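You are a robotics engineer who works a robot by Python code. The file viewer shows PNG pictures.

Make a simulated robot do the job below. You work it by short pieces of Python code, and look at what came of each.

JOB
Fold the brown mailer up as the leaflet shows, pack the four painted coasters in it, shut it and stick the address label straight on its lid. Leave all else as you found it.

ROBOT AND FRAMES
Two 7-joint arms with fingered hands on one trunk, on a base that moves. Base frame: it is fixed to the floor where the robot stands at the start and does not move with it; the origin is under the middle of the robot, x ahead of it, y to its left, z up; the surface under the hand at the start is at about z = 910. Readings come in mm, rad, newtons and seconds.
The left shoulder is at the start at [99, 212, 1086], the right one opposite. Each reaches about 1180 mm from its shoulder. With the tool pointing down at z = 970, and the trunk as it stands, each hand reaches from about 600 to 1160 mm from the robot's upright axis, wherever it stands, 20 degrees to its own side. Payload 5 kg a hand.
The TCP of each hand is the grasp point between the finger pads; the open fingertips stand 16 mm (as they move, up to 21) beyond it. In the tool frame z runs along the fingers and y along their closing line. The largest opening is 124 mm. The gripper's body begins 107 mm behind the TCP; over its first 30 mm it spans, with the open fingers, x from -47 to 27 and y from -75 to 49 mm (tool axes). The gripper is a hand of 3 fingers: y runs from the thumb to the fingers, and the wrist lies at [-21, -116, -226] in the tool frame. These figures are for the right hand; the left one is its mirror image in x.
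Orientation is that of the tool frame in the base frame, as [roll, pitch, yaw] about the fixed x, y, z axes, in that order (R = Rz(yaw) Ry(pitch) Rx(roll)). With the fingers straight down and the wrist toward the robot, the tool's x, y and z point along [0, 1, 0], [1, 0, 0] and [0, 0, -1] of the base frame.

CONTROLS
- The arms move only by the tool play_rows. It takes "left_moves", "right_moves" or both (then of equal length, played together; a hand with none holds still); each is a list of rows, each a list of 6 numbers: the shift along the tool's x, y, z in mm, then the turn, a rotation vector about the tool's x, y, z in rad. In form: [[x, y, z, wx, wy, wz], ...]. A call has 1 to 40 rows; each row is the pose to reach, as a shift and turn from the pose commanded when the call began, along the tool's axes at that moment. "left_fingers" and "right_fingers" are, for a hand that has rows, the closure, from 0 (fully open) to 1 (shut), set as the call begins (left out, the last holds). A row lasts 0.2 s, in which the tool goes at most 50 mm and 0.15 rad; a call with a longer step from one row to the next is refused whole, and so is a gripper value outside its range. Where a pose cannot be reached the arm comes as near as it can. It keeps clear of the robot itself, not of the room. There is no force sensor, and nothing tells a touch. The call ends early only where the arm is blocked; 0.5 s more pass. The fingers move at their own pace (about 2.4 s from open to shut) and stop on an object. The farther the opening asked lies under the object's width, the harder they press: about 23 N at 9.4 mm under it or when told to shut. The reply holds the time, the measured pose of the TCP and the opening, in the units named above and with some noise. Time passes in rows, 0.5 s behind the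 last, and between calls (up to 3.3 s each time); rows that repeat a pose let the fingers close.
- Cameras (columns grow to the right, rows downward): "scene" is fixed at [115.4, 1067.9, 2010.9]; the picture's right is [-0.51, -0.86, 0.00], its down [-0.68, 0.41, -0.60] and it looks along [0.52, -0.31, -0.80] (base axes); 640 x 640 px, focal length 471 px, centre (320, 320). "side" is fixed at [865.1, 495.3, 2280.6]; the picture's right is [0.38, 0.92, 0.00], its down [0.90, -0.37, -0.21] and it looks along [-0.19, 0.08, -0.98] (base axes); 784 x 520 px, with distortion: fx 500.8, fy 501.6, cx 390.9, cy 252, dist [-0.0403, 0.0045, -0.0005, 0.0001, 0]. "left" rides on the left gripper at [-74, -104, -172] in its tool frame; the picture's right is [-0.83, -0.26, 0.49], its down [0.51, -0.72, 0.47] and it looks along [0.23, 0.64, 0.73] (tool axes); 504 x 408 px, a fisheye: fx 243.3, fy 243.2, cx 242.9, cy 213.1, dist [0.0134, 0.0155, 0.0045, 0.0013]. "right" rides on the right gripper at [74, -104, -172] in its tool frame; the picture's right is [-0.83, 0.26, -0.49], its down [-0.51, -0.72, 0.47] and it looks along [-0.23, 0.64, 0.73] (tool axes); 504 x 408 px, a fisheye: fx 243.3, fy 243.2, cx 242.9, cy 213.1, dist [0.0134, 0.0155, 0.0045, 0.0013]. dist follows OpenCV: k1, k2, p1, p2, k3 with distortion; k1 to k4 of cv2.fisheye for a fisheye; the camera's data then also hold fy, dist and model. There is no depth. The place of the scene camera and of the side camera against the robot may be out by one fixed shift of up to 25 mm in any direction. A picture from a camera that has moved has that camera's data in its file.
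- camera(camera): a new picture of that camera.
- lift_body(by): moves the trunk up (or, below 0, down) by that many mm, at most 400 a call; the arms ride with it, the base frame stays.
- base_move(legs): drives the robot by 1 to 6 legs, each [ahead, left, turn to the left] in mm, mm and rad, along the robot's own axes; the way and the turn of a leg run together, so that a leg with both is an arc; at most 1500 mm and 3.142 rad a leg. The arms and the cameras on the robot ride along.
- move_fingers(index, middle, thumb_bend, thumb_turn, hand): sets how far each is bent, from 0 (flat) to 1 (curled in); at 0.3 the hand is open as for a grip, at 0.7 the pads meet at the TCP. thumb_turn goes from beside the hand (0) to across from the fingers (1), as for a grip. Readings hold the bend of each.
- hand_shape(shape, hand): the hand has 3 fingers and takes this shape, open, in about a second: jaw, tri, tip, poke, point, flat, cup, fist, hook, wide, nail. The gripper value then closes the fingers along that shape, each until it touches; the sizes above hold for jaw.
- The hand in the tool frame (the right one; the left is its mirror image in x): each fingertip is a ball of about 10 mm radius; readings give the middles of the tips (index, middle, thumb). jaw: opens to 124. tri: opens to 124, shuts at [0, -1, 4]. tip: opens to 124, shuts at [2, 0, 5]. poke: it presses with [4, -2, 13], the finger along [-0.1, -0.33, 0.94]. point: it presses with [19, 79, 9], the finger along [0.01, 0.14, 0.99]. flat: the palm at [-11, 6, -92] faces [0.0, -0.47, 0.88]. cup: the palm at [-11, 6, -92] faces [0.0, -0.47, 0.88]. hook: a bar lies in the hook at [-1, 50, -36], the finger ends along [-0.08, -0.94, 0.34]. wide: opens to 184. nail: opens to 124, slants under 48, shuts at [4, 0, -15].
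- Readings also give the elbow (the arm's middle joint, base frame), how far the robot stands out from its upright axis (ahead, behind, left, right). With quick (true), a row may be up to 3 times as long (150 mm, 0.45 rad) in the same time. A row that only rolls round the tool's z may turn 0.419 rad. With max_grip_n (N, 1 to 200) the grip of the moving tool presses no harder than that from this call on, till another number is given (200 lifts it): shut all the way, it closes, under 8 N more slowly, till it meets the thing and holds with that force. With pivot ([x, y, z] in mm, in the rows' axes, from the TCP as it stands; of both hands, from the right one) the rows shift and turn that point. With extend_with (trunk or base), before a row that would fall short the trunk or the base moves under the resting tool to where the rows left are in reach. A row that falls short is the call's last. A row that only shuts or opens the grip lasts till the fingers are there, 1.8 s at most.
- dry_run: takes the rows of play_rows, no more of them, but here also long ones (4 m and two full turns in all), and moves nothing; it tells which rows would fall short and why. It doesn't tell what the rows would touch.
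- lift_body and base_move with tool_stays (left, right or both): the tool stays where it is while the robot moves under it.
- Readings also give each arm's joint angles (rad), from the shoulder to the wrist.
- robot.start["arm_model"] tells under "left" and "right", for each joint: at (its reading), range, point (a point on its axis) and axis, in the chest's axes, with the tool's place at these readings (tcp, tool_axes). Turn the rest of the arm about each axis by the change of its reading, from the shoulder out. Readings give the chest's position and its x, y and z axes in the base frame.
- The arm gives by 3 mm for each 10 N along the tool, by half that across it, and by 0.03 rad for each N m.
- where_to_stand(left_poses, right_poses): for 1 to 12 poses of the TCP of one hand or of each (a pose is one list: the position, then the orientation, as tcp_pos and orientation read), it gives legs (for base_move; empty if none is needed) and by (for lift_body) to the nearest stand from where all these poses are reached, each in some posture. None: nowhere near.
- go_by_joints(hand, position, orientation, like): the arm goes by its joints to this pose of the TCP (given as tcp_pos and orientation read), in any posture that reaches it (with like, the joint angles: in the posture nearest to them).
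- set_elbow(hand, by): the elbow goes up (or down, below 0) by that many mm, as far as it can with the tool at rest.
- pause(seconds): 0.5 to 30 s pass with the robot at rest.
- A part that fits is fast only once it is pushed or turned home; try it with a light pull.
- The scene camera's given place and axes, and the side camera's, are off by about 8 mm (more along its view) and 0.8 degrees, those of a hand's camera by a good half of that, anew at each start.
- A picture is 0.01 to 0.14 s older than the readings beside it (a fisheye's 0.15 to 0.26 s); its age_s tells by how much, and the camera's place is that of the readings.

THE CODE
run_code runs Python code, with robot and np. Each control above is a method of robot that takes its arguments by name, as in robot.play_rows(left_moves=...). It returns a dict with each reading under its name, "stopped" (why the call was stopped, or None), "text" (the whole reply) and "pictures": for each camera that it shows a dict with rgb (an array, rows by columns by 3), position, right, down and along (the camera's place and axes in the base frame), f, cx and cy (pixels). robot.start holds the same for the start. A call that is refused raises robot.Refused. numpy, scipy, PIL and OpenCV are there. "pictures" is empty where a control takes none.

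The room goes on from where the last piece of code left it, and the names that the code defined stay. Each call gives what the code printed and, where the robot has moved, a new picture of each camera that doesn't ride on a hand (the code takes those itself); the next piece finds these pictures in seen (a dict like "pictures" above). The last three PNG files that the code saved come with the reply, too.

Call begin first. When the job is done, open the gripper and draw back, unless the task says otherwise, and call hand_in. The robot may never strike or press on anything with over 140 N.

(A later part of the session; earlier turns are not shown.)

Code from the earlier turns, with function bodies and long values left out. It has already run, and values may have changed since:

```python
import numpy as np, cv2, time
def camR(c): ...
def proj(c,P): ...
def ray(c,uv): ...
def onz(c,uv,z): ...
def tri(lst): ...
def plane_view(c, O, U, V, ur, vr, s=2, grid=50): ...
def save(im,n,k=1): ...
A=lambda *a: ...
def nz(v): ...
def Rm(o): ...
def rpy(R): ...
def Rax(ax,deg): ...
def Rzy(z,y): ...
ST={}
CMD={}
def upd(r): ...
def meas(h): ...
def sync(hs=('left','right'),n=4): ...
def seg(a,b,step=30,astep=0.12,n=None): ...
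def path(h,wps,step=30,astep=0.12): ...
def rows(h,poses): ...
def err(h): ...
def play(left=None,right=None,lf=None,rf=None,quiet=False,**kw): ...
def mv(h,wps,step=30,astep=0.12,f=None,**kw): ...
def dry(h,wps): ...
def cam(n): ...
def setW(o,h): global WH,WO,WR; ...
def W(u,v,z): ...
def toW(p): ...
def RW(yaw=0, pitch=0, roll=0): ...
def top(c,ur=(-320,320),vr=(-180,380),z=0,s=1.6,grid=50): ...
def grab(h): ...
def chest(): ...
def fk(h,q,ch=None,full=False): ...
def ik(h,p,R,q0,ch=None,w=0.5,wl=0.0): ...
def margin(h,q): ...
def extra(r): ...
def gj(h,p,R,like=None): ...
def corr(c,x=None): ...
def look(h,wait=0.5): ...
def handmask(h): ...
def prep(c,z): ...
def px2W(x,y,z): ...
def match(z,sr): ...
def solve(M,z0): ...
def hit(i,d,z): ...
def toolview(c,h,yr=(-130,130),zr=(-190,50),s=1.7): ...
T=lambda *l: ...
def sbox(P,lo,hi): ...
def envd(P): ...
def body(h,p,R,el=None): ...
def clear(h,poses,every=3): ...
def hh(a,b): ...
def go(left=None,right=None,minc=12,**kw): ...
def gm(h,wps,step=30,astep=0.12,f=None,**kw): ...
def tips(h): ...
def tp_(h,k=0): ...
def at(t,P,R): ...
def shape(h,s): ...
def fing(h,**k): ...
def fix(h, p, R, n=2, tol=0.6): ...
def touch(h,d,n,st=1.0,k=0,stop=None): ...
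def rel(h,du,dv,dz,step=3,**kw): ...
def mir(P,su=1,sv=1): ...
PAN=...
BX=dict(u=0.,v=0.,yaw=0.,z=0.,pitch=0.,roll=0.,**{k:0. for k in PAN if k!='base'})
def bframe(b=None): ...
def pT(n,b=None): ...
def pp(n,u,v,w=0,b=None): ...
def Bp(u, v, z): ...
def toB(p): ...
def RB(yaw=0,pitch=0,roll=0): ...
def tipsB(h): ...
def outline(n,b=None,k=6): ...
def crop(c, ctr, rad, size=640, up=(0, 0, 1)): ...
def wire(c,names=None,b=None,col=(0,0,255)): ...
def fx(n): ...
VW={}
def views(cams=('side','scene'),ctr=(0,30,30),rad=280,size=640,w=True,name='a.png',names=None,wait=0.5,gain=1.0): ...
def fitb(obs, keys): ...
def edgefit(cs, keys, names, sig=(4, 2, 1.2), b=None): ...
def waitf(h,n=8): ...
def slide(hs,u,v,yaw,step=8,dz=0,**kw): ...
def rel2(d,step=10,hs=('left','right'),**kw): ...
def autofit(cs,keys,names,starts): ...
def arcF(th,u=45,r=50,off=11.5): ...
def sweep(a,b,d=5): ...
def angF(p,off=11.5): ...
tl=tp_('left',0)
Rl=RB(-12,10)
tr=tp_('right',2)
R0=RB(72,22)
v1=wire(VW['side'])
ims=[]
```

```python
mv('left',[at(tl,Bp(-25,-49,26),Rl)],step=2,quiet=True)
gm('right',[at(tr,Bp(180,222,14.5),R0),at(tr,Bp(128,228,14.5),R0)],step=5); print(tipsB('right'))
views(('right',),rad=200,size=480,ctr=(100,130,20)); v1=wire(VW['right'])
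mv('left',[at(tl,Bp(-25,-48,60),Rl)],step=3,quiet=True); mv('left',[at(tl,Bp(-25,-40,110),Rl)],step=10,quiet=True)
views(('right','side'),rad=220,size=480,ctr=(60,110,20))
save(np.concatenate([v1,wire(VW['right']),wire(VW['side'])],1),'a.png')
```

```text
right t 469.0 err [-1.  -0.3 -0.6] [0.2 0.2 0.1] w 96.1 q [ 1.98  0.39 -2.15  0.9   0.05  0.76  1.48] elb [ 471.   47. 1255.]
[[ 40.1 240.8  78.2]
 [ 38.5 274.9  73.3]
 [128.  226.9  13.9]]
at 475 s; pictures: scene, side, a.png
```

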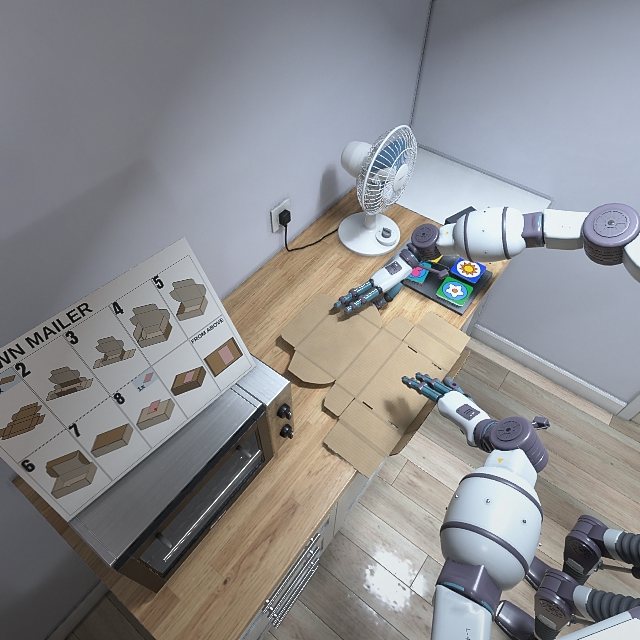

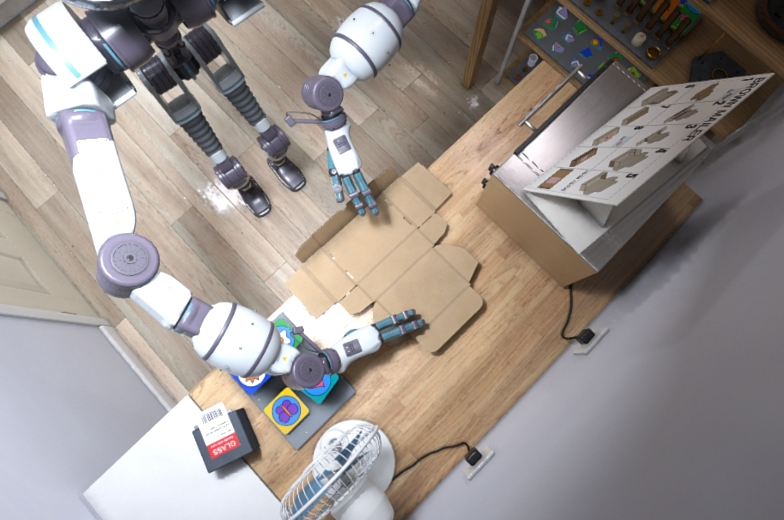

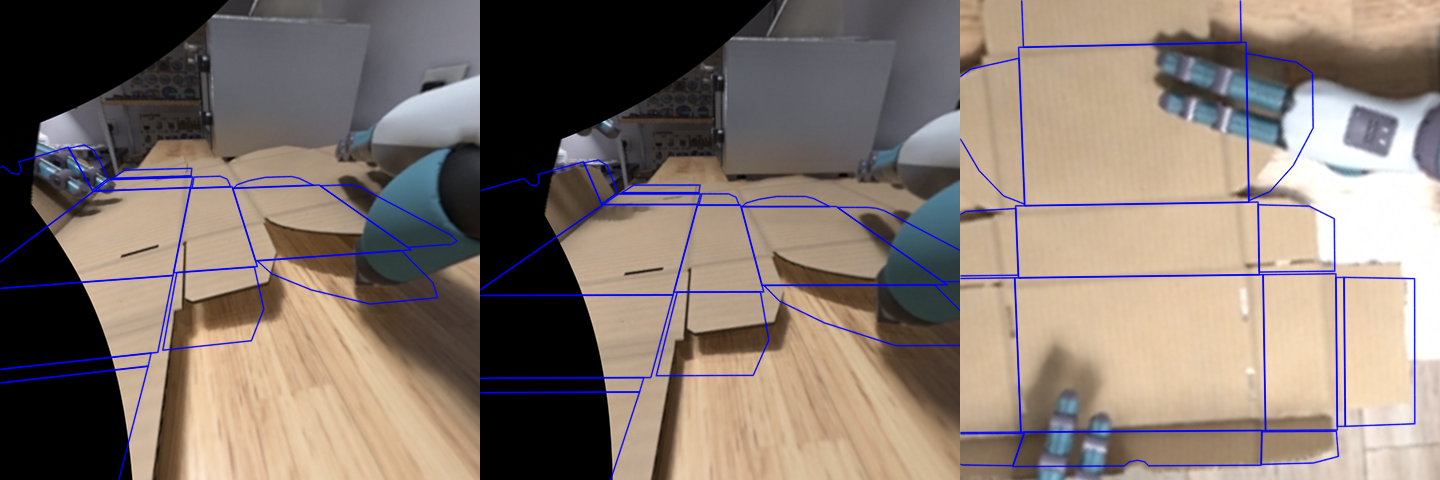

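```python
views(('side','scene','right'),rad=280,size=560,ctr=(0,80,20),w=False,wait=0)
autofit([VW['side'],VW['scene']],['u','v','yaw','z','pitch','F'],['base','lid','tuck','dL','B','eBL','eBR','iL','iR','sL','F'],[dict(u=-8,v=-142,yaw=y,z=4,pitch=7,F=75) for y in (4,6,8)])
v=crop(VW['rawright'],W(*tips('right')[2]),90,560)
save(np.concatenate([wire(VW['side']),wire(v)],1),'a.png'); print(tipsB('right'))
```

```text
{'u': -14.5, 'v': -143.7, 'yaw': 4.8, 'z': 4.5, 'pitch': 6.0, 'F': 72.6} 0.511
[[ 64.5 234.3  77. ]
 [ 65.  268.5  72.1]
 [151.3 215.   12.7]]
at 475 s; pictures: a.png
```

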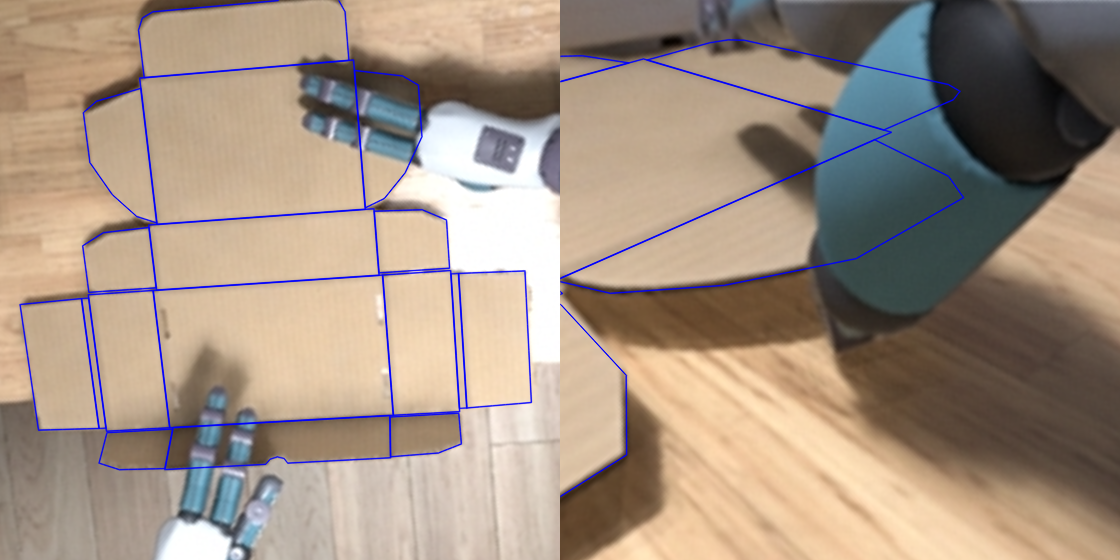

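```python
BX.update(z=0,pitch=0,B=8)
tl=tp_('left',1); Rl=RB(-10,-18,0)
print(ST['left_fingertips'])
gm('left',[at(tl,Bp(-55,25,90),Rl),at(tl,Bp(-55,25,30),Rl)],step=15,quiet=True)
mv('left',[at(tl,Bp(-55,25,2),Rl)],step=3); print(tipsB('left'))
def arcB(th,u,r,off=11.5):
    t=np.radians(th); return Bp(u,74.5+r*np.cos(t)+off*np.sin(t),1.5+r*np.sin(t)-off*np.cos(t))
def RBk(rollB,yaw,pitch): return WR@Rax([0,0,1],BX['yaw'])@Rax([1,0,0],rollB)@Rax([0,0,1],-BX['yaw'])@WR.T@RB(yaw,pitch)
tr=tp_('right',2)
P=path('right',[at(tr,arcB(12,151,143),RBk(0,70,26)),at(tr,arcB(20,148,147),RBk(0,72,34)),at(tr,arcB(28,142,150),RBk(0,74,42))],step=4,astep=0.04); print(clear('right',P)); go(right=P)
BX['B']=28
views(('right','scene'),rad=200,size=560,ctr=(60,150,50))
```

```text
[[-15.8, 119.0, -29.5], [14.6, 131.0, -24.2], [-51.0, 69.3, -57.8]]
left t 479.2 err [0.7 0.5 2.7] [ 0.3 -1.6  0.1] w 0.1 q [ 1.82  0.97 -1.6   2.17  1.07 -1.34  1.18] elb [  61.  916. 1222.]
[[-27.1  11.2  17. ]
 [-55.4  28.1   8.7]
 [  0.7 -34.   58.2]]
((46, 'board', 'wrist', 13), 0.0, 0.54)
right t 482.4 err [-1.4 -1.  -1.5] [-0.2  0.1 -0.2] w 97.9 q [ 1.84  0.42 -1.89  0.8   0.18  0.98  1.26] elb [ 466.   36. 1197.]
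at 483 s; pictures: scene, side, a.png
```

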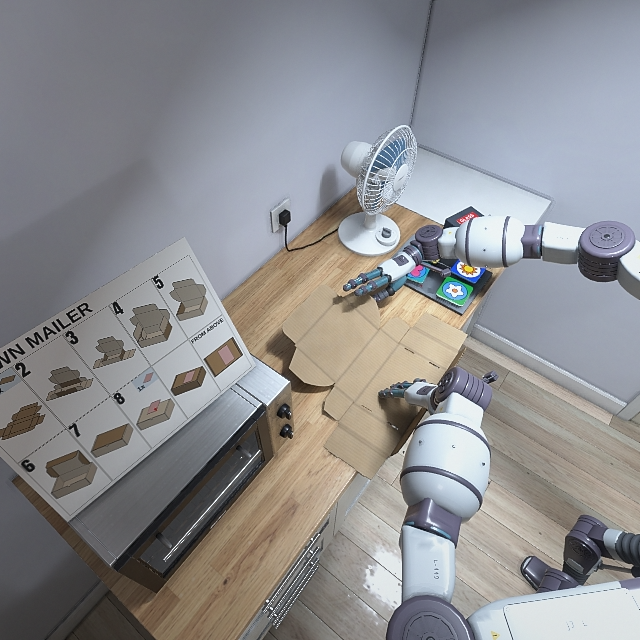

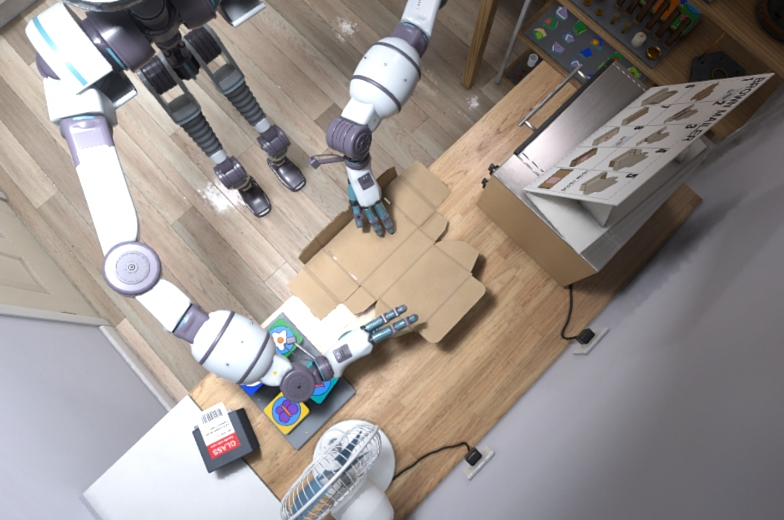

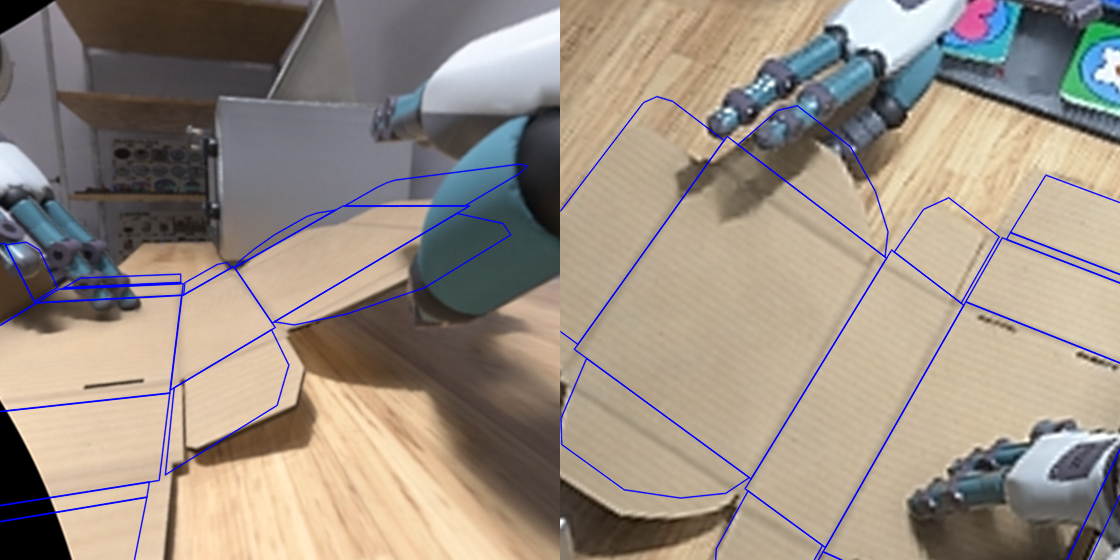

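```python
views(('side','scene','right'),rad=280,size=560,ctr=(0,80,20),w=False,wait=0)
autofit([VW['side'],VW['scene']],['u','v','yaw','B','lid','dR','F'],['base','lid','tuck','dL','dR','B','eBL','eBR','iL','iR','sL','F'],[dict(yaw=y,B=20,dR=35,F=72) for y in (5,6.5)])
print(tipsB('right'),tp_('right',2))
P=path('right',[at(tr,arcB(21,118,150),RBk(0,78,40)),at(tr,arcB(21,101,150),RBk(0,80,40))],step=4,astep=0.04); print(clear('right',P)); go(right=P)
P=[at(tr,arcB(a,101,150),RBk((a-21)*0.5,80,40+(a-21)*0.2)) for a in sweep(21,42,3)]; print(clear('right',P)); go(right=P)
BX.update(B=36,lid=10)
views(('side','scene','right'),rad=240,size=500,ctr=(30,110,50))
```

```text
{'u': -19.2, 'v': -141.7, 'yaw': 6.6, 'B': 17.7, 'lid': 7.2, 'dR': 26.9, 'F': 75.6} 0.516
[[ 90.  209.4 151. ]
 [ 87.5 243.8 150.5]
 [152.9 203.4  58.5]] [ 2.9 14.2 -5.4]
((35, 'fan', 'wrist', 15), 0.0, 0.36)
right t 486.6 err [ 0.5 -0.6 -0.2] [ 0.1  0.3 -0.3] w 97.9 q [ 1.78  0.18 -1.91  0.41  0.14  1.24  1.3 ] elb [ 456.  146. 1171.]
((35, 'fan', 'wrist', 0), 0.0, 0.37)
right t 488.6 err [ 0.6 -0.6 -2.5] [ 0.  -0.  -0.1] w 98.6 q [ 1.84  0.37 -1.85  0.8   0.18  1.06  1.08] elb [ 464.   56. 1202.]
at 489 s; pictures: scene, side, a.png
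```

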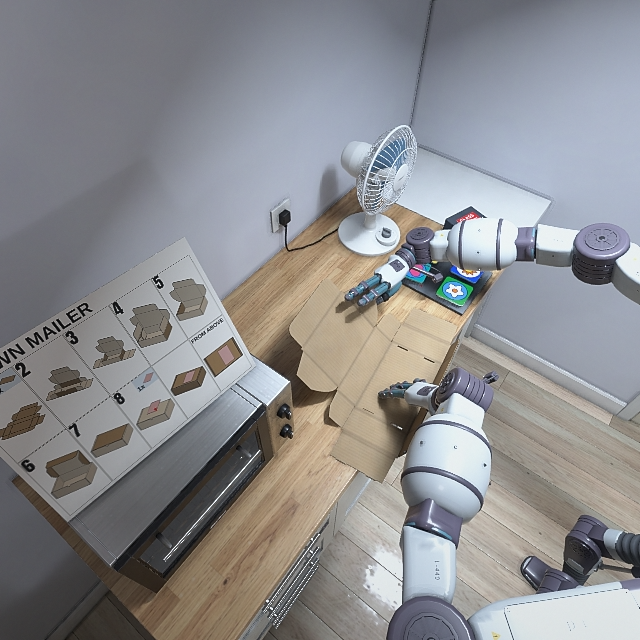

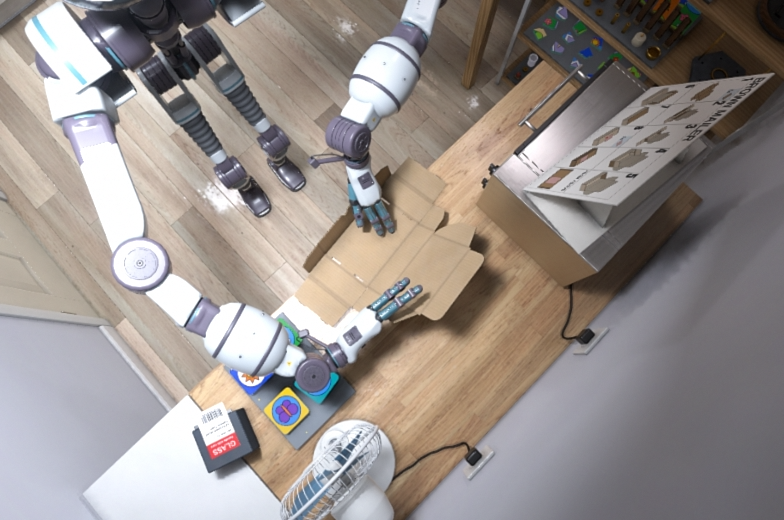

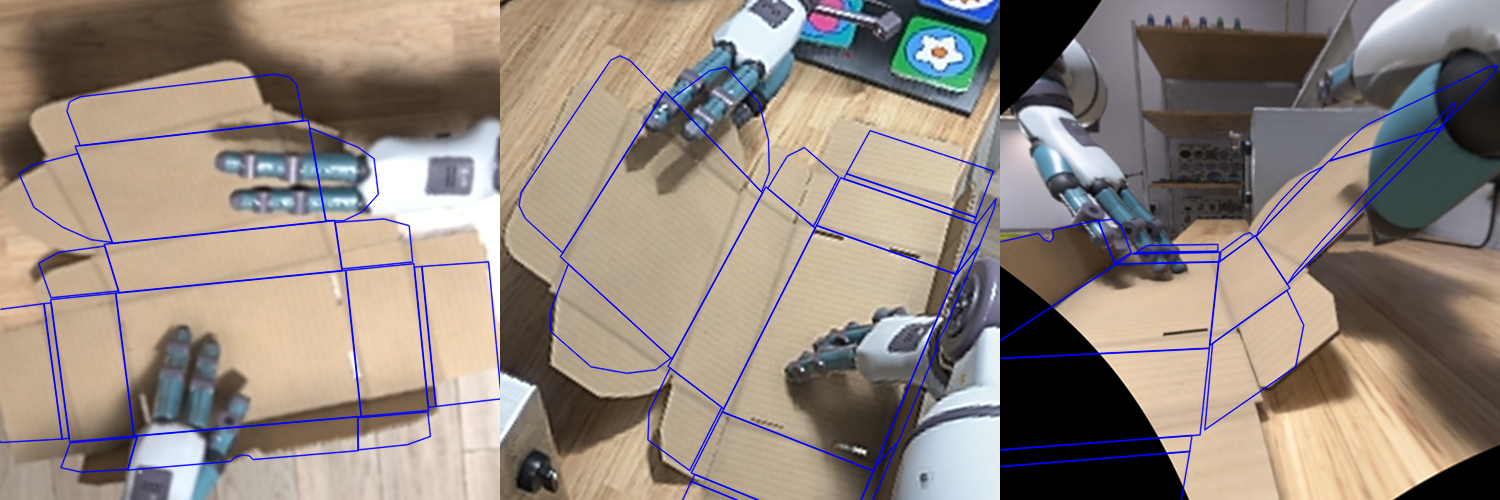

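```python
NM=['base','lid','tuck','dL','B','eBL','eBR','iL','iR','sL','F']
autofit([VW['side'],VW['scene']],['u','v','yaw','B','lid','F'],NM,[dict(u=-27,v=-137,yaw=y,B=b_,lid=10) for y in (11,13,15) for b_ in (30,36)])
print(tipsB('right'),tipsB('left'))
p=tipsB('right')[2]
P=path('right',[at(tr,Bp(p[0]+25,p[1]+15,p[2]-30),RBk(0,72,34)),at(tr,Bp(p[0]+80,p[1]+10,p[2]-40),RBk(0,66,26)),at(tr,Bp(240,170,120),RBk(0,50,20))],step=8,astep=0.06); print(clear('right',P)); go(right=P)
views(('side','scene','right'),rad=280,size=500,ctr=(0,110,30),w=False,wait=1)
autofit([VW['side'],VW['scene']],['u','v','yaw','B','lid','dR'],NM+['dR'],[dict(B=b_,lid=3,dR=25) for b_ in (8,14,20)])
save(np.concatenate([wire(VW[k]) for k in ('side','scene','right')],1),'a.png')
```

```text
{'u': -21.9, 'v': -137.0, 'yaw': 13.5, 'B': 37.7, 'lid': 6.5, 'F': 74.0} 0.463
[[ 64.  162.2 181.8]
 [ 60.8 196.  188. ]
 [126.6 176.4  88.7]] [[-20.4   8.7  20.8]
 [-46.5  27.1  13.1]
 [  0.9 -40.6  61.1]]
((32, 'fan', 'wrist', 6), 0.0, 0.57)
right t 494.7 err [-1.4 -0.7 -1.3] [-0.1 -0.  -0.2] w 96.3 q [ 2.21  0.52 -2.26  1.15  0.02  0.58  1.69] elb [ 458.  -18. 1352.]
{'u': -18.4, 'v': -139.3, 'yaw': 11.5, 'B': 8.5, 'lid': 1.5, 'dR': 14.0} 0.515
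at 496 s; pictures: scene, side, a.png
```

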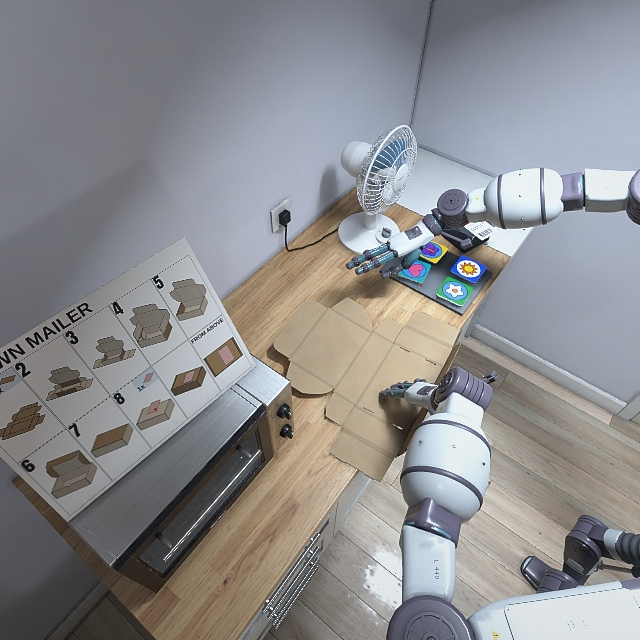

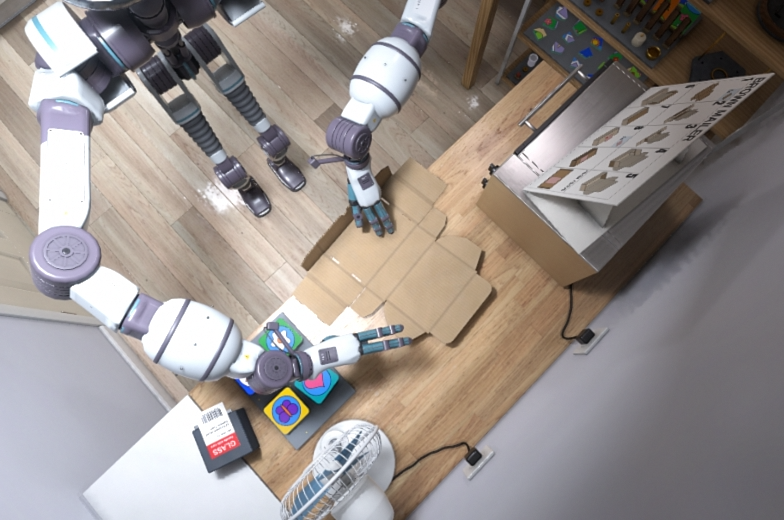

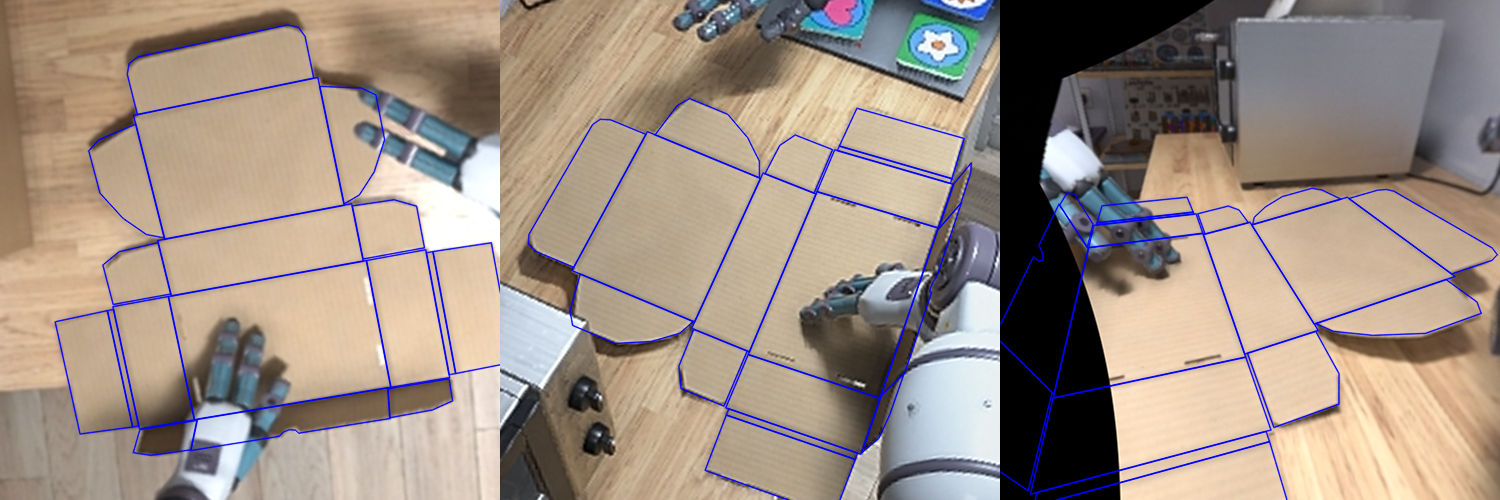

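```python
src8='''
def hand_pts(h,p,R,ft=None):
    s=1 if h=='right' else -1; ft=np.array(ST[h+'_fingertips'] if ft is None else ft,float)
    P,r,n=body(h,p,R); keep=[i for i,x in enumerate(n) if x!='thumb']; P=list(P[keep]); r=list(r[keep]); n=[n[i] for i in keep]
    for k,(nm,K,Lf,sg) in enumerate((('idx',A(11*s,42,-92),102,1),('mid',A(-15*s,42,-92),114,1),('thb',A(2*s,-42,-120),131,-1))):
        c=ft[k]-K; l=np.linalg.norm(c); o=nz(A(0,c[2],-c[1]))*sg; bl=np.sqrt(max((Lf/2)**2-(l/2)**2,0))*0.85
        for t in np.linspace(0.1,1,10):
            P.append(p+R@(K+c*t+o*bl*4*t*(1-t))); r.append(10 if t>0.95 else (11.5 if k<2 or t>0.55 else 21 if t<0.45 else 15)); n.append(nm+('_tip' if t>0.85 else '%d'%round(t*10)))
    return np.array(P),np.array(r,float),n
def pdist(P,r,n,names=None,b=None,skip=()):
    out=[]
    for k in names or PAN:
        R,t=pT(k,b); Q=(P-t)@R; poly=np.array(PAN[k][3],np.float32); best=(1e9,)
        for q,rr,nn in zip(Q,r,n):
            if nn in skip: continue
            d2=max(0,-cv2.pointPolygonTest(poly,(float(q[0]),float(q[1])),True)); d=np.hypot(d2,q[2])-rr-1.3
            if d<best[0]: best=(round(float(d)),k,nn)
        out.append(best)
    return sorted(out)
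def hb(h,pose,b=None,ft=None,k=3,**kw): return pdist(*hand_pts(h,*pose,ft),b=dict(BX,**(b or {})),**kw)[:k]
'''
open('h8.py','w').write(src8); exec(src8)
for yw,pt,u,v in ((-80,-10,-90,15),(-75,-5,-90,10),(-90,-5,-90,10),(-70,0,-92,15)):
    pose=at(tl,Bp(u,v,12),RB(yw,pt))
    print((yw,pt,u,v),hb('left',pose,dict(B=120,lid=20),names=['B','eBL','lid','dL','F','eFL','tuck']),clear('left',[pose]))
shape('right','hook'); waitf('right'); print(ST['right_fingertips'])
```

```text
(-80, -10, -90, 15) [(-10, 'dL', 'mid1'), (12, 'lid', 'mid5'), (18, 'B', 'mid6')] ((64, 'knob', 'wrist', 0), 0.0, 0.67)
(-75, -5, -90, 10) [(0, 'dL', 'knuckle'), (8, 'eFL', 'thb_tip'), (14, 'F', 'thb_tip')] ((72, 'counter', 'knuckle', 0), 0.0, 0.61)
(-90, -5, -90, 10) [(-5, 'dL', 'mid2'), (17, 'lid', 'mid5'), (19, 'B', 'mid6')] ((34, 'knob', 'wrist', 0), 0.0, 0.78)
(-70, 0, -92, 15) [(7, 'eFL', 'thb_tip'), (10, 'dL', 'mid2'), (12, 'F', 'thb_tip')] ((65, 'counter', 'knuckle', 0), 0.0, 0.58)
[[11.6, 42.0, -20.2], [-14.0, 46.8, -12.2], [62.6, 59.2, -51.1]]
at 499 s; pictures: scene, side
```

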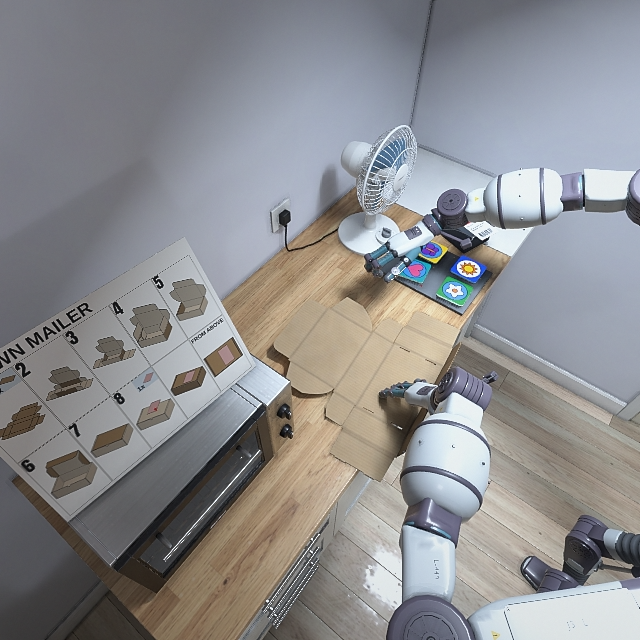

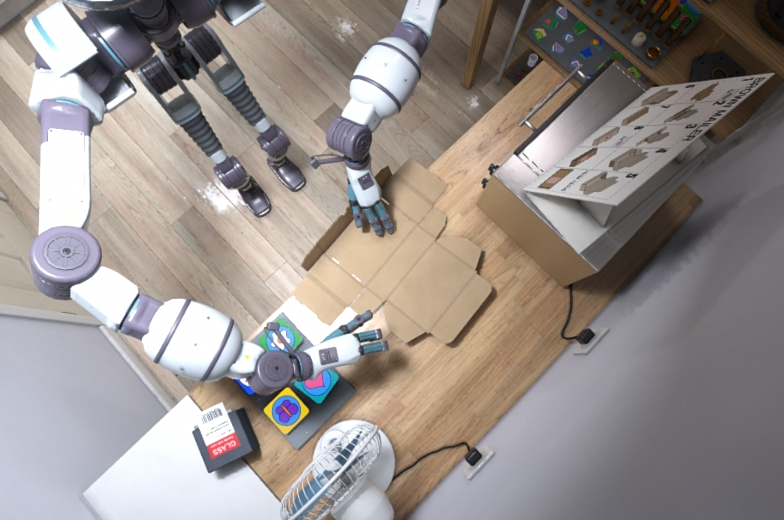

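```python
mv('left',[(CMD['left'][0]+A(0,0,25),None)],step=4,quiet=True); mv('left',[(CMD['left'][0]+A(0,0,80),None)],step=20,quiet=True); sync(('left',),1)
Rl=RB(-70,-2)
gm('left',[at(tl,Bp(-92,12,110),Rl),at(tl,Bp(-92,12,28),Rl)],step=15,quiet=True); fix('left',*at(tl,Bp(-92,12,28),Rl))
mv('left',[at(tl,Bp(-92,12,1),Rl)],step=3); print(tipsB('left'))
tr=(tp_('right',0)+tp_('right',1))/2; R0=RB(0,-5)
P=path('right',[at(tr,Bp(40,372,130),R0),at(tr,Bp(40,372,22),R0)],step=20); print(clear('right',P))
print(dry('right',[P[len(P)//2],P[-1]]))
```

```text
left t 509.4 err [0.1 0.2 4. ] [-0.7 -1.3 -0.3] w 0.1 q [ 1.67  1.28 -1.55  1.95  1.66 -0.76 -0.48] elb [ -92.  951. 1229.]
[[ -93.2  -21.4   13.6]
 [ -89.7   12.5   11.7]
 [-127.8  -71.4   42.2]]
((83, 'counter', 'knuckle', 18), 69.5, 0.01)
right hand would fall short: row 1, 2 (row 1: joint 3, 7 at its end (1 is at the shoulder); short by 21.0 mm and 0.105 rad; the last pose is in reach with the trunk moved by -100.0 mm; with extend_with the robot looks for a place from which the rows are in reach)
right fingertips at the last pose, as now bent (base frame): [[867.0, 706.0, 935.0], [882.0, 685.0, 926.0], [860.0, 760.0, 964.0]]
at 509 s; pictures: scene, side
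```

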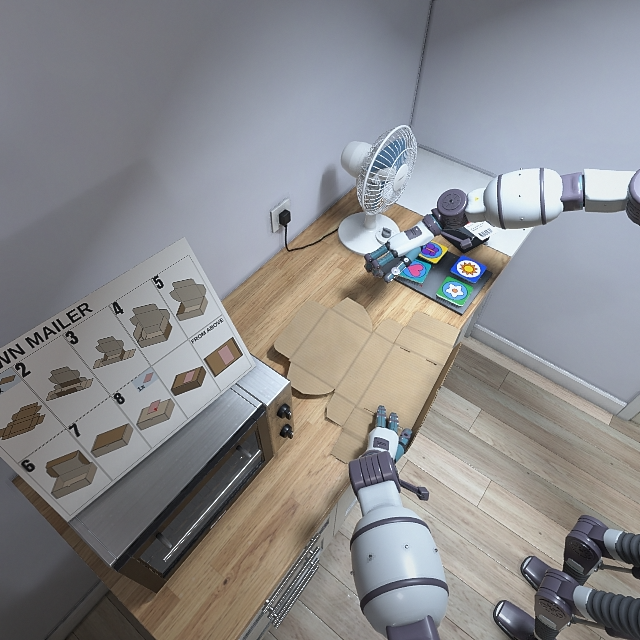

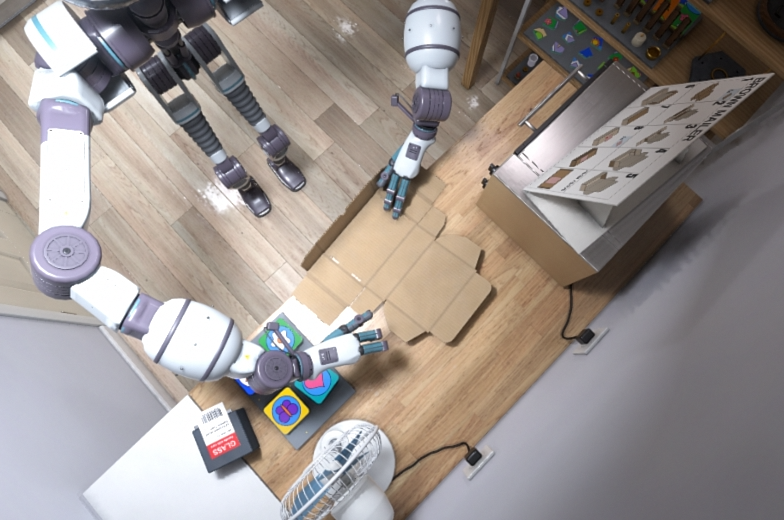

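```python
GOOD=A(1.6,0.55,-1.2,1.5,1.0,-1.2,0.4)
def chs(dv=0,du=0,dz=0):
    p,R=chest(); return p+WR@A(du,dv,dz),R
for dv in (0,60,100):
    for pose in (at(tr,Bp(40,372,22),R0),at(tr,Bp(40,200,220),R0),at(tr,Bp(40,-90,215),R0)):
        q,e=ik('right',*pose,GOOD,ch=chs(dv),w=0.1,wl=3); print(dv,q.round(2),round(e,1))
    q,e=ik('left',*CMD['left'],ST['left_joint angles'],ch=chs(dv),w=0.1,wl=3); print('  L',q.round(2),round(e,1))
def jpath(h,q1,n=8):
    q0=np.array(ST[h+'_joint angles']); best=(1e9,); out=[]
    for t in np.linspace(0,1,n+1):
        p,R,pts=fk(h,q0+(q1-q0)*t,full=True); P,r,nm=body(h,p,R,pts[3]); P2,r2,n2=hand_pts(h,p,R); P=np.r_[P,P2]; r=np.r_[r,r2]; nm=nm+n2
        for k,d in envd(toW(P)).items():
            j=np.argmin(d-r)
            if d[j]-r[j]<best[0]: best=(round(float(d[j]-r[j])),k,nm[j],t)
        o='left' if h=='right' else 'right'
        out.append((pdist(P,r,nm)[0][0],(hh((p,R),CMD[o]) if h=='left' else hh(CMD[o],(p,R)))[0]))
    return best,np.min(out,0)
pose=(Bp(170,60,190),RB(15,0)); q1,e=ik('right',*pose,GOOD,w=0.1,wl=3); print(q1.round(2),e,jpath('right',q1))
```

```text
0 [ 1.83 -0.26 -1.45  0.16  1.24 -0.86  0.28] 20.9
0 [ 2.04  0.26 -1.5   1.31  1.18 -1.3   0.89] 0.0
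0 [ 2.2   0.56 -1.64  2.18  1.2  -1.42  1.46] 0.0
  L [ 1.21  1.22 -0.99  1.94  1.54 -0.95 -0.46] 0.0
60 [ 1.78 -0.04 -1.41  0.67  1.01 -1.03  0.59] 0.0
60 [ 2.07  0.33 -1.55  1.52  1.18 -1.33  1.03] 0.0
60 [ 2.25  0.56 -1.66  2.31  1.21 -1.45  1.59] 0.0
  L [ 1.16  1.34 -1.02  2.08  1.53 -0.86 -0.4 ] 0.0
100 [ 1.75  0.07 -1.41  0.92  0.94 -1.11  0.73] 0.0
100 [ 2.1   0.36 -1.57  1.64  1.19 -1.34  1.12] 0.0
100 [ 2.28  0.54 -1.67  2.39  1.23 -1.47  1.69] 0.0
  L [ 1.02  1.4  -0.91  2.17  1.5  -0.82 -0.38] 0.0
[ 1.91  0.65 -1.37  1.71  1.17 -1.19  0.63] 0.0019374524860341859 ((91, 'fan', 'palm', np.float64(0.0)), array([101, 352]))
at 509 s; pictures: none, as the robot has not moved
```

```python
gj('right',*pose,q1)
mv('left',[at(tl,Bp(-92,12,28),Rl)],step=4,quiet=True); mv('left',[at(tl,Bp(-92,-30,140),Rl)],step=20,quiet=True)
r=upd(robot.base_move(legs=[[70,0,0]])); print(r['robot x, y, heading']); sync(n=2)
views(('side','scene'),rad=280,size=500,ctr=(0,110,30),w=False,wait=0)
autofit([VW['side'],VW['scene']],['u','v','yaw','B','lid'],['base','lid','tuck','dL','B','eBL','eBR','iR'],[{}])
Rl=RB(-70,-2); R0=RB(0,-5)
gm('left',[at(tl,Bp(-92,12,110),Rl),at(tl,Bp(-92,12,28),Rl)],step=15,quiet=True); fix('left',*at(tl,Bp(-92,12,28),Rl))
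mv('left',[at(tl,Bp(-92,12,1),Rl)],step=3); print(tipsB('left'))
print(ST['right_fingertips'],toB(pp('tuck',40,351)))
tr=(tp_('right',0)+tp_('right',1))/2
gm('right',[at(tr,Bp(40,372,130),R0),at(tr,Bp(40,372,22),R0)],step=20); print(tipsB('right'))
views(('scene','right'),rad=130,size=560,ctr=(40,330,40))
```

```text
[] None [1.88, 0.653, -1.326, 1.723, 1.148, -1.218, 0.616]
[-57.8, 273.3, 0.283]
{'u': -19.7, 'v': -142.1, 'yaw': 12.2, 'B': -1.8, 'lid': 2.3} 0.46
left t 525.3 err [-1.1  0.3  4. ] [-0.6 -0.9  0.2] w 0.1 q [ 1.61  1.41 -1.52  2.13  1.57 -0.73 -0.38] elb [ -88.  971. 1237.]
[[ -94.   -21.3   13. ]
 [ -90.8   13.5   10.3]
 [-128.1  -71.4   42. ]]
[[11.6, 42.0, -20.2], [-14.0, 46.8, -12.2], [62.1, 58.9, -51.4]] [ 40.         350.95824585   0.95205128]
right t 529.7 err [-1.5  1.7  0.5] [ 0.  -0.  -0.2] w 39.8 q [ 1.79  0.   -1.43  0.78  1.   -1.06  0.65] elb [ 501.  253. 1184.]
[[ 25.1 369.5  26.7]
 [ 50.8 373.5  18.3]
 [-25.3 389.2  56.3]]
at 530 s; pictures: scene, side, a.png
```

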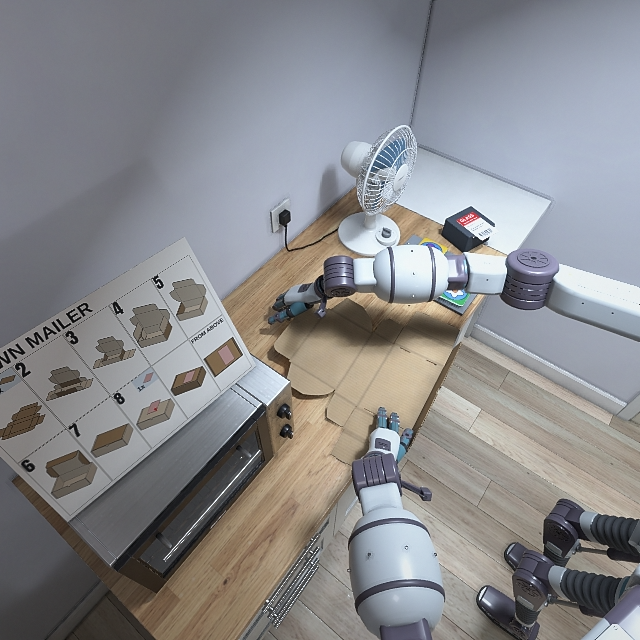

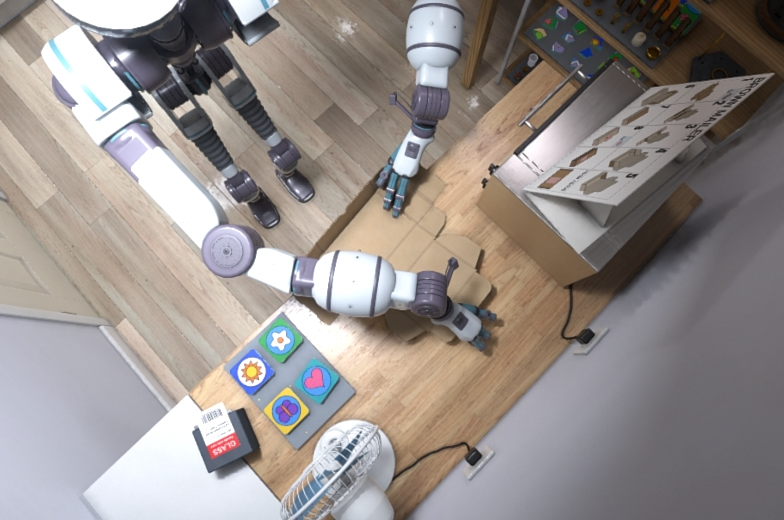

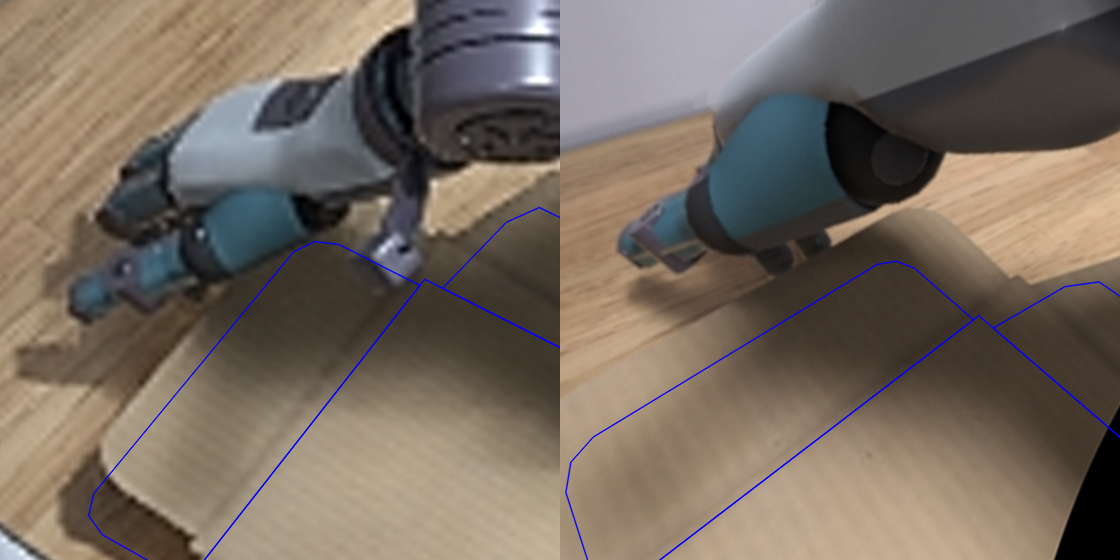

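```python
BX.update(u=-18.4,v=-139.3,yaw=11.5,B=8.5,lid=1.5)
autofit([VW['right'],VW['scene']],['B','lid'],['tuck'],[{},dict(B=6)]); e=toB(pp('tuck',40,351)); print(e)
def lidpose(b,l,r=332,off=12.5,u=40):
    return pp('tuck',u,r,-off,dict(BX,B=b,lid=l,tuck=0))
R0=RB(0,-8)
gm('right',[at(tr,Bp(40,365,19),R0),at(tr,Bp(40,334,19),R0)],step=4,quiet=True)
def Lb(b): return min(max(b-8,0)*0.6+1.5,15)
P=[at(tr,lidpose(b,Lb(b)),R0) for b in sweep(7,48,2)]; print(clear('right',P)); go(right=P); print(tipsB('right'),tipsB('left')[:,2])
BX.update(B=48,lid=15)
views(('side','scene','right'),rad=260,size=500,ctr=(0,120,90))
```

```text
{'B': -3.9, 'lid': 16.0} 0.399
[ 40.         346.22157218  40.50751273]
((86, 'counter', 'knuckle', 0), 0.0, 0.49)
right t 537.8 err [-0.7  0.3  0.7] [ 0. -0. -0.] w 39.8 q [ 1.96  0.29 -1.36  1.45  1.11 -1.47  0.94] elb [ 542.  121. 1270.]
[[ 26.6 214.8 220.2]
 [ 52.2 218.5 211.6]
 [-23.9 235.9 248.7]] [18.5 13.4 46.4]
at 538 s; pictures: scene, side, a.png
```

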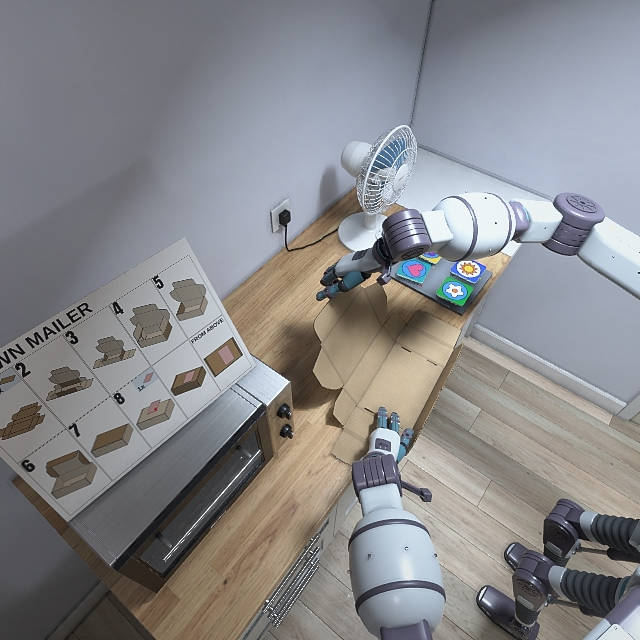

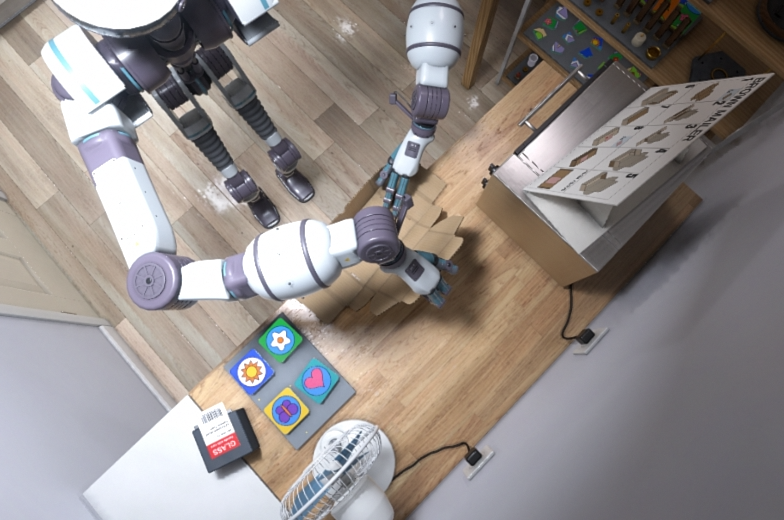

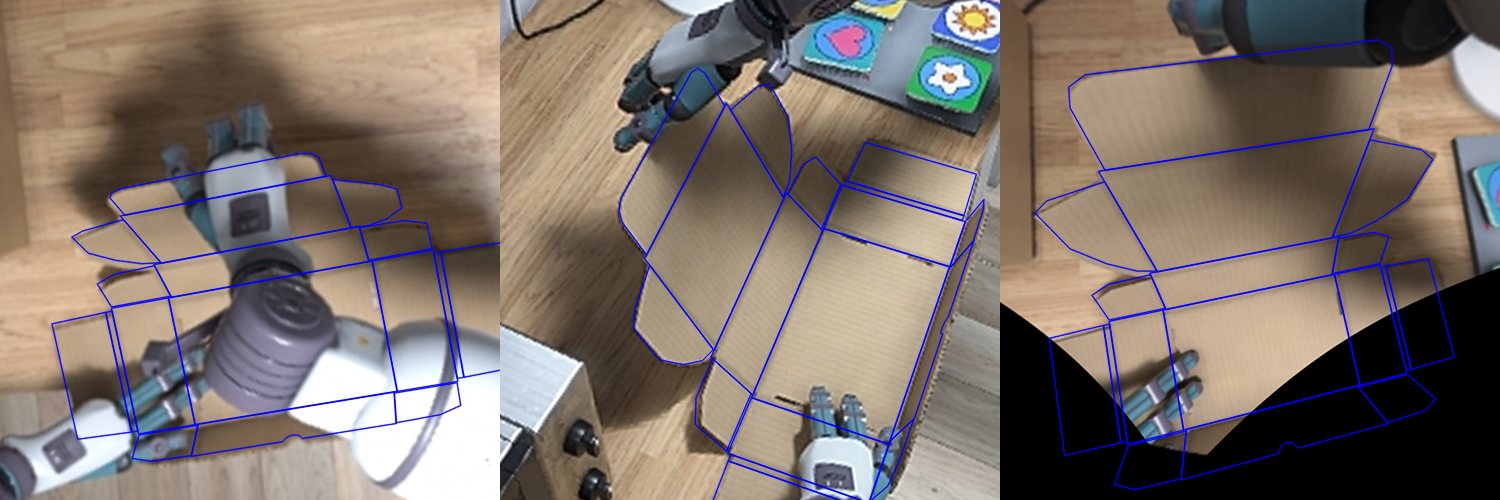

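```python
P=[at(tr,lidpose(b,15),RB(0,-8+max(b-80,0)*0.2)) for b in sweep(48,112,2)]; print(clear('right',P),hb('right',P[-1],dict(B=112,lid=15)),hb('left',meas('left'),dict(B=120,lid=16),names=['B','eBL','lid','dL','tuck']))
go(right=P); print(tipsB('right'),tipsB('left'))
BX.update(B=112,lid=15)
views(('side','scene','left'),rad=240,size=500,ctr=(0,20,90))
```

```text
((232, 'leaflet', 'cam', 0), 0.0, 0.23) [(1, 'tuck', 'mid_tip'), (29, 'lid', 'mid_tip'), (60, 'dR', 'mid_tip')] [(16, 'dL', 'knuckle'), (30, 'lid', 'mid6'), (32, 'B', 'mid7')]
right t 545.2 err [-0.9  0.9  1. ] [ 0.3 -0.  -0.1] w 39.8 q [ 1.94  0.53 -1.34  2.29  1.05 -1.71  1.46] elb [ 536.    4. 1268.]
[[ 26.1 -58.  228.9]
 [ 51.8 -53.2 220.5]
 [-24.1 -39.9 259.7]] [[ -94.6  -24.6   16.1]
 [ -94.3    8.1   10.9]
 [-128.6  -75.    44.7]]
at 546 s; pictures: scene, side, a.png
```

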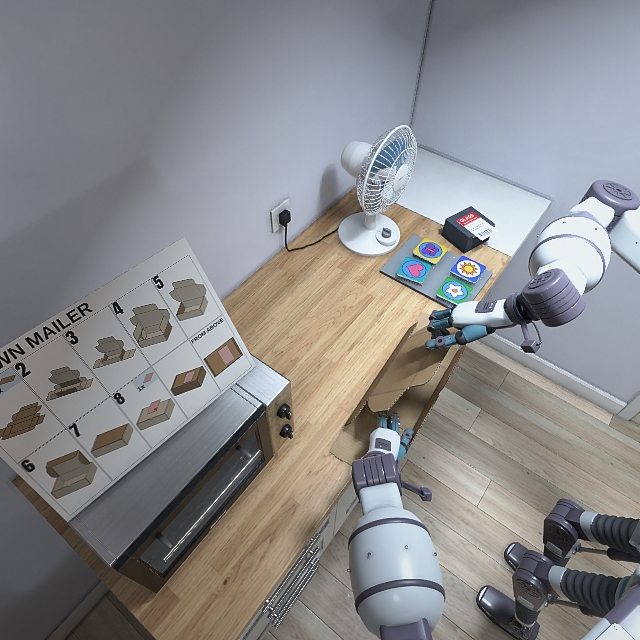

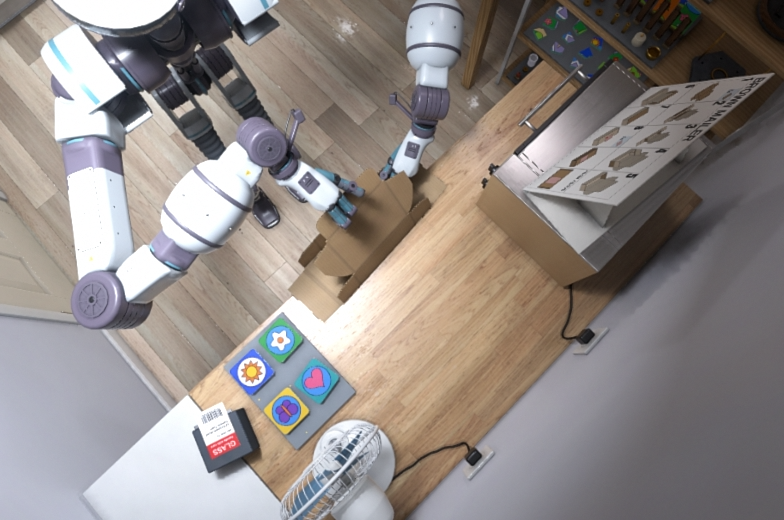

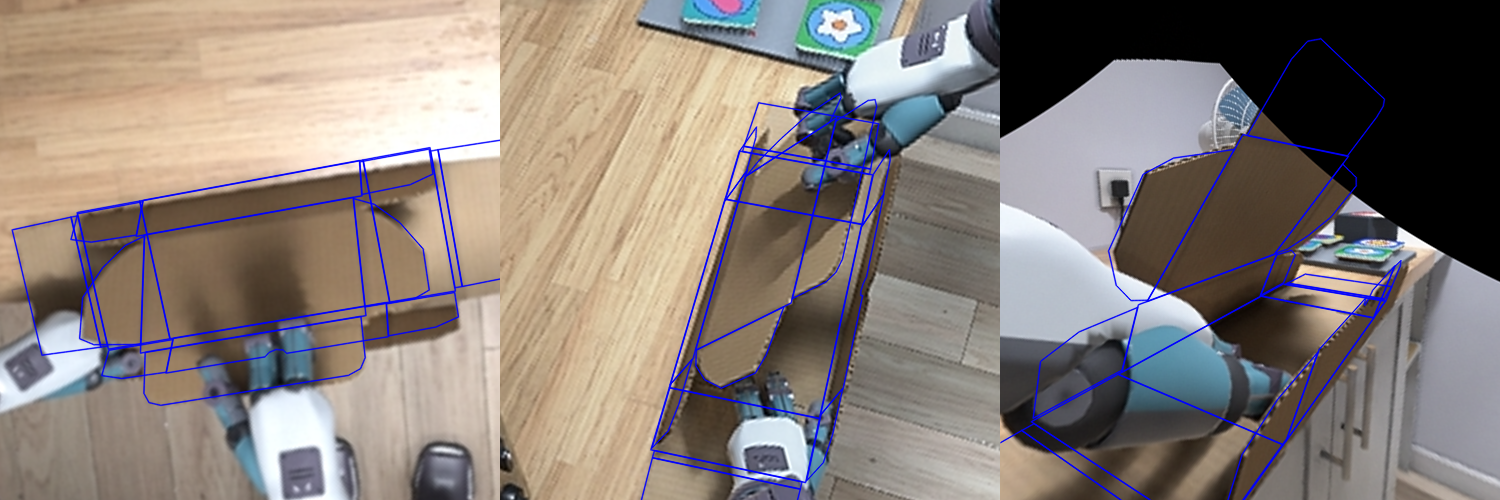

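```python
autofit([VW['side'],VW['scene'],VW['left']],['u','v','yaw','B','lid','tuck','F'],['B','lid','tuck','dL','dR','eBR','F','eFR','iR'],[dict(v=-145,yaw=y,B=b_,lid=15) for y in (9,10.5) for b_ in (109,113)])
b0,l0=BX['B'],BX['lid']; d0=CMD['right'][0]-lidpose(b0,l0)
Rk=CMD['right'][1]
P=[(lidpose(b,l0)+d0,Rk) for b in sweep(b0,117,1.5)]; go(right=P,quiet=True); upd(robot.pause(seconds=1))
P=[(lidpose(b,l0*max(0,(b-85)/32))+d0,Rk) for b in sweep(117,76,2)]; go(right=P)
BX.update(B=89,lid=2,tuck=0)
views(('side','scene','left'),rad=240,size=500,ctr=(0,20,90),w=False,wait=1.5)
autofit([VW['side'],VW['scene'],VW['left']],['u','v','yaw','B','lid'],['B','lid','tuck','dL','dR','eBR','eBL','F','eFR','iR'],[dict(B=b_,lid=l_) for b_ in (86,92) for l_ in (0,6)])
save(np.concatenate([wire(VW[k]) for k in ('side','scene','left')],1),'a.png')
```

```text
{'u': -16.1, 'v': -145.3, 'yaw': 9.7, 'B': 112.5, 'lid': 13.9, 'tuck': -3.7, 'F': 75.2} 0.827
right t 553.0 err [-2.5  1.3  0.7] [-0.  -0.3 -0.1] w 39.9 q [ 1.97  0.4  -1.34  1.76  1.03 -1.52  1.11] elb [ 539.   68. 1275.]
{'u': -14.9, 'v': -146.2, 'yaw': 10.1, 'B': 83.1, 'lid': 3.2} 0.824
at 555 s; pictures: scene, side, a.png
```

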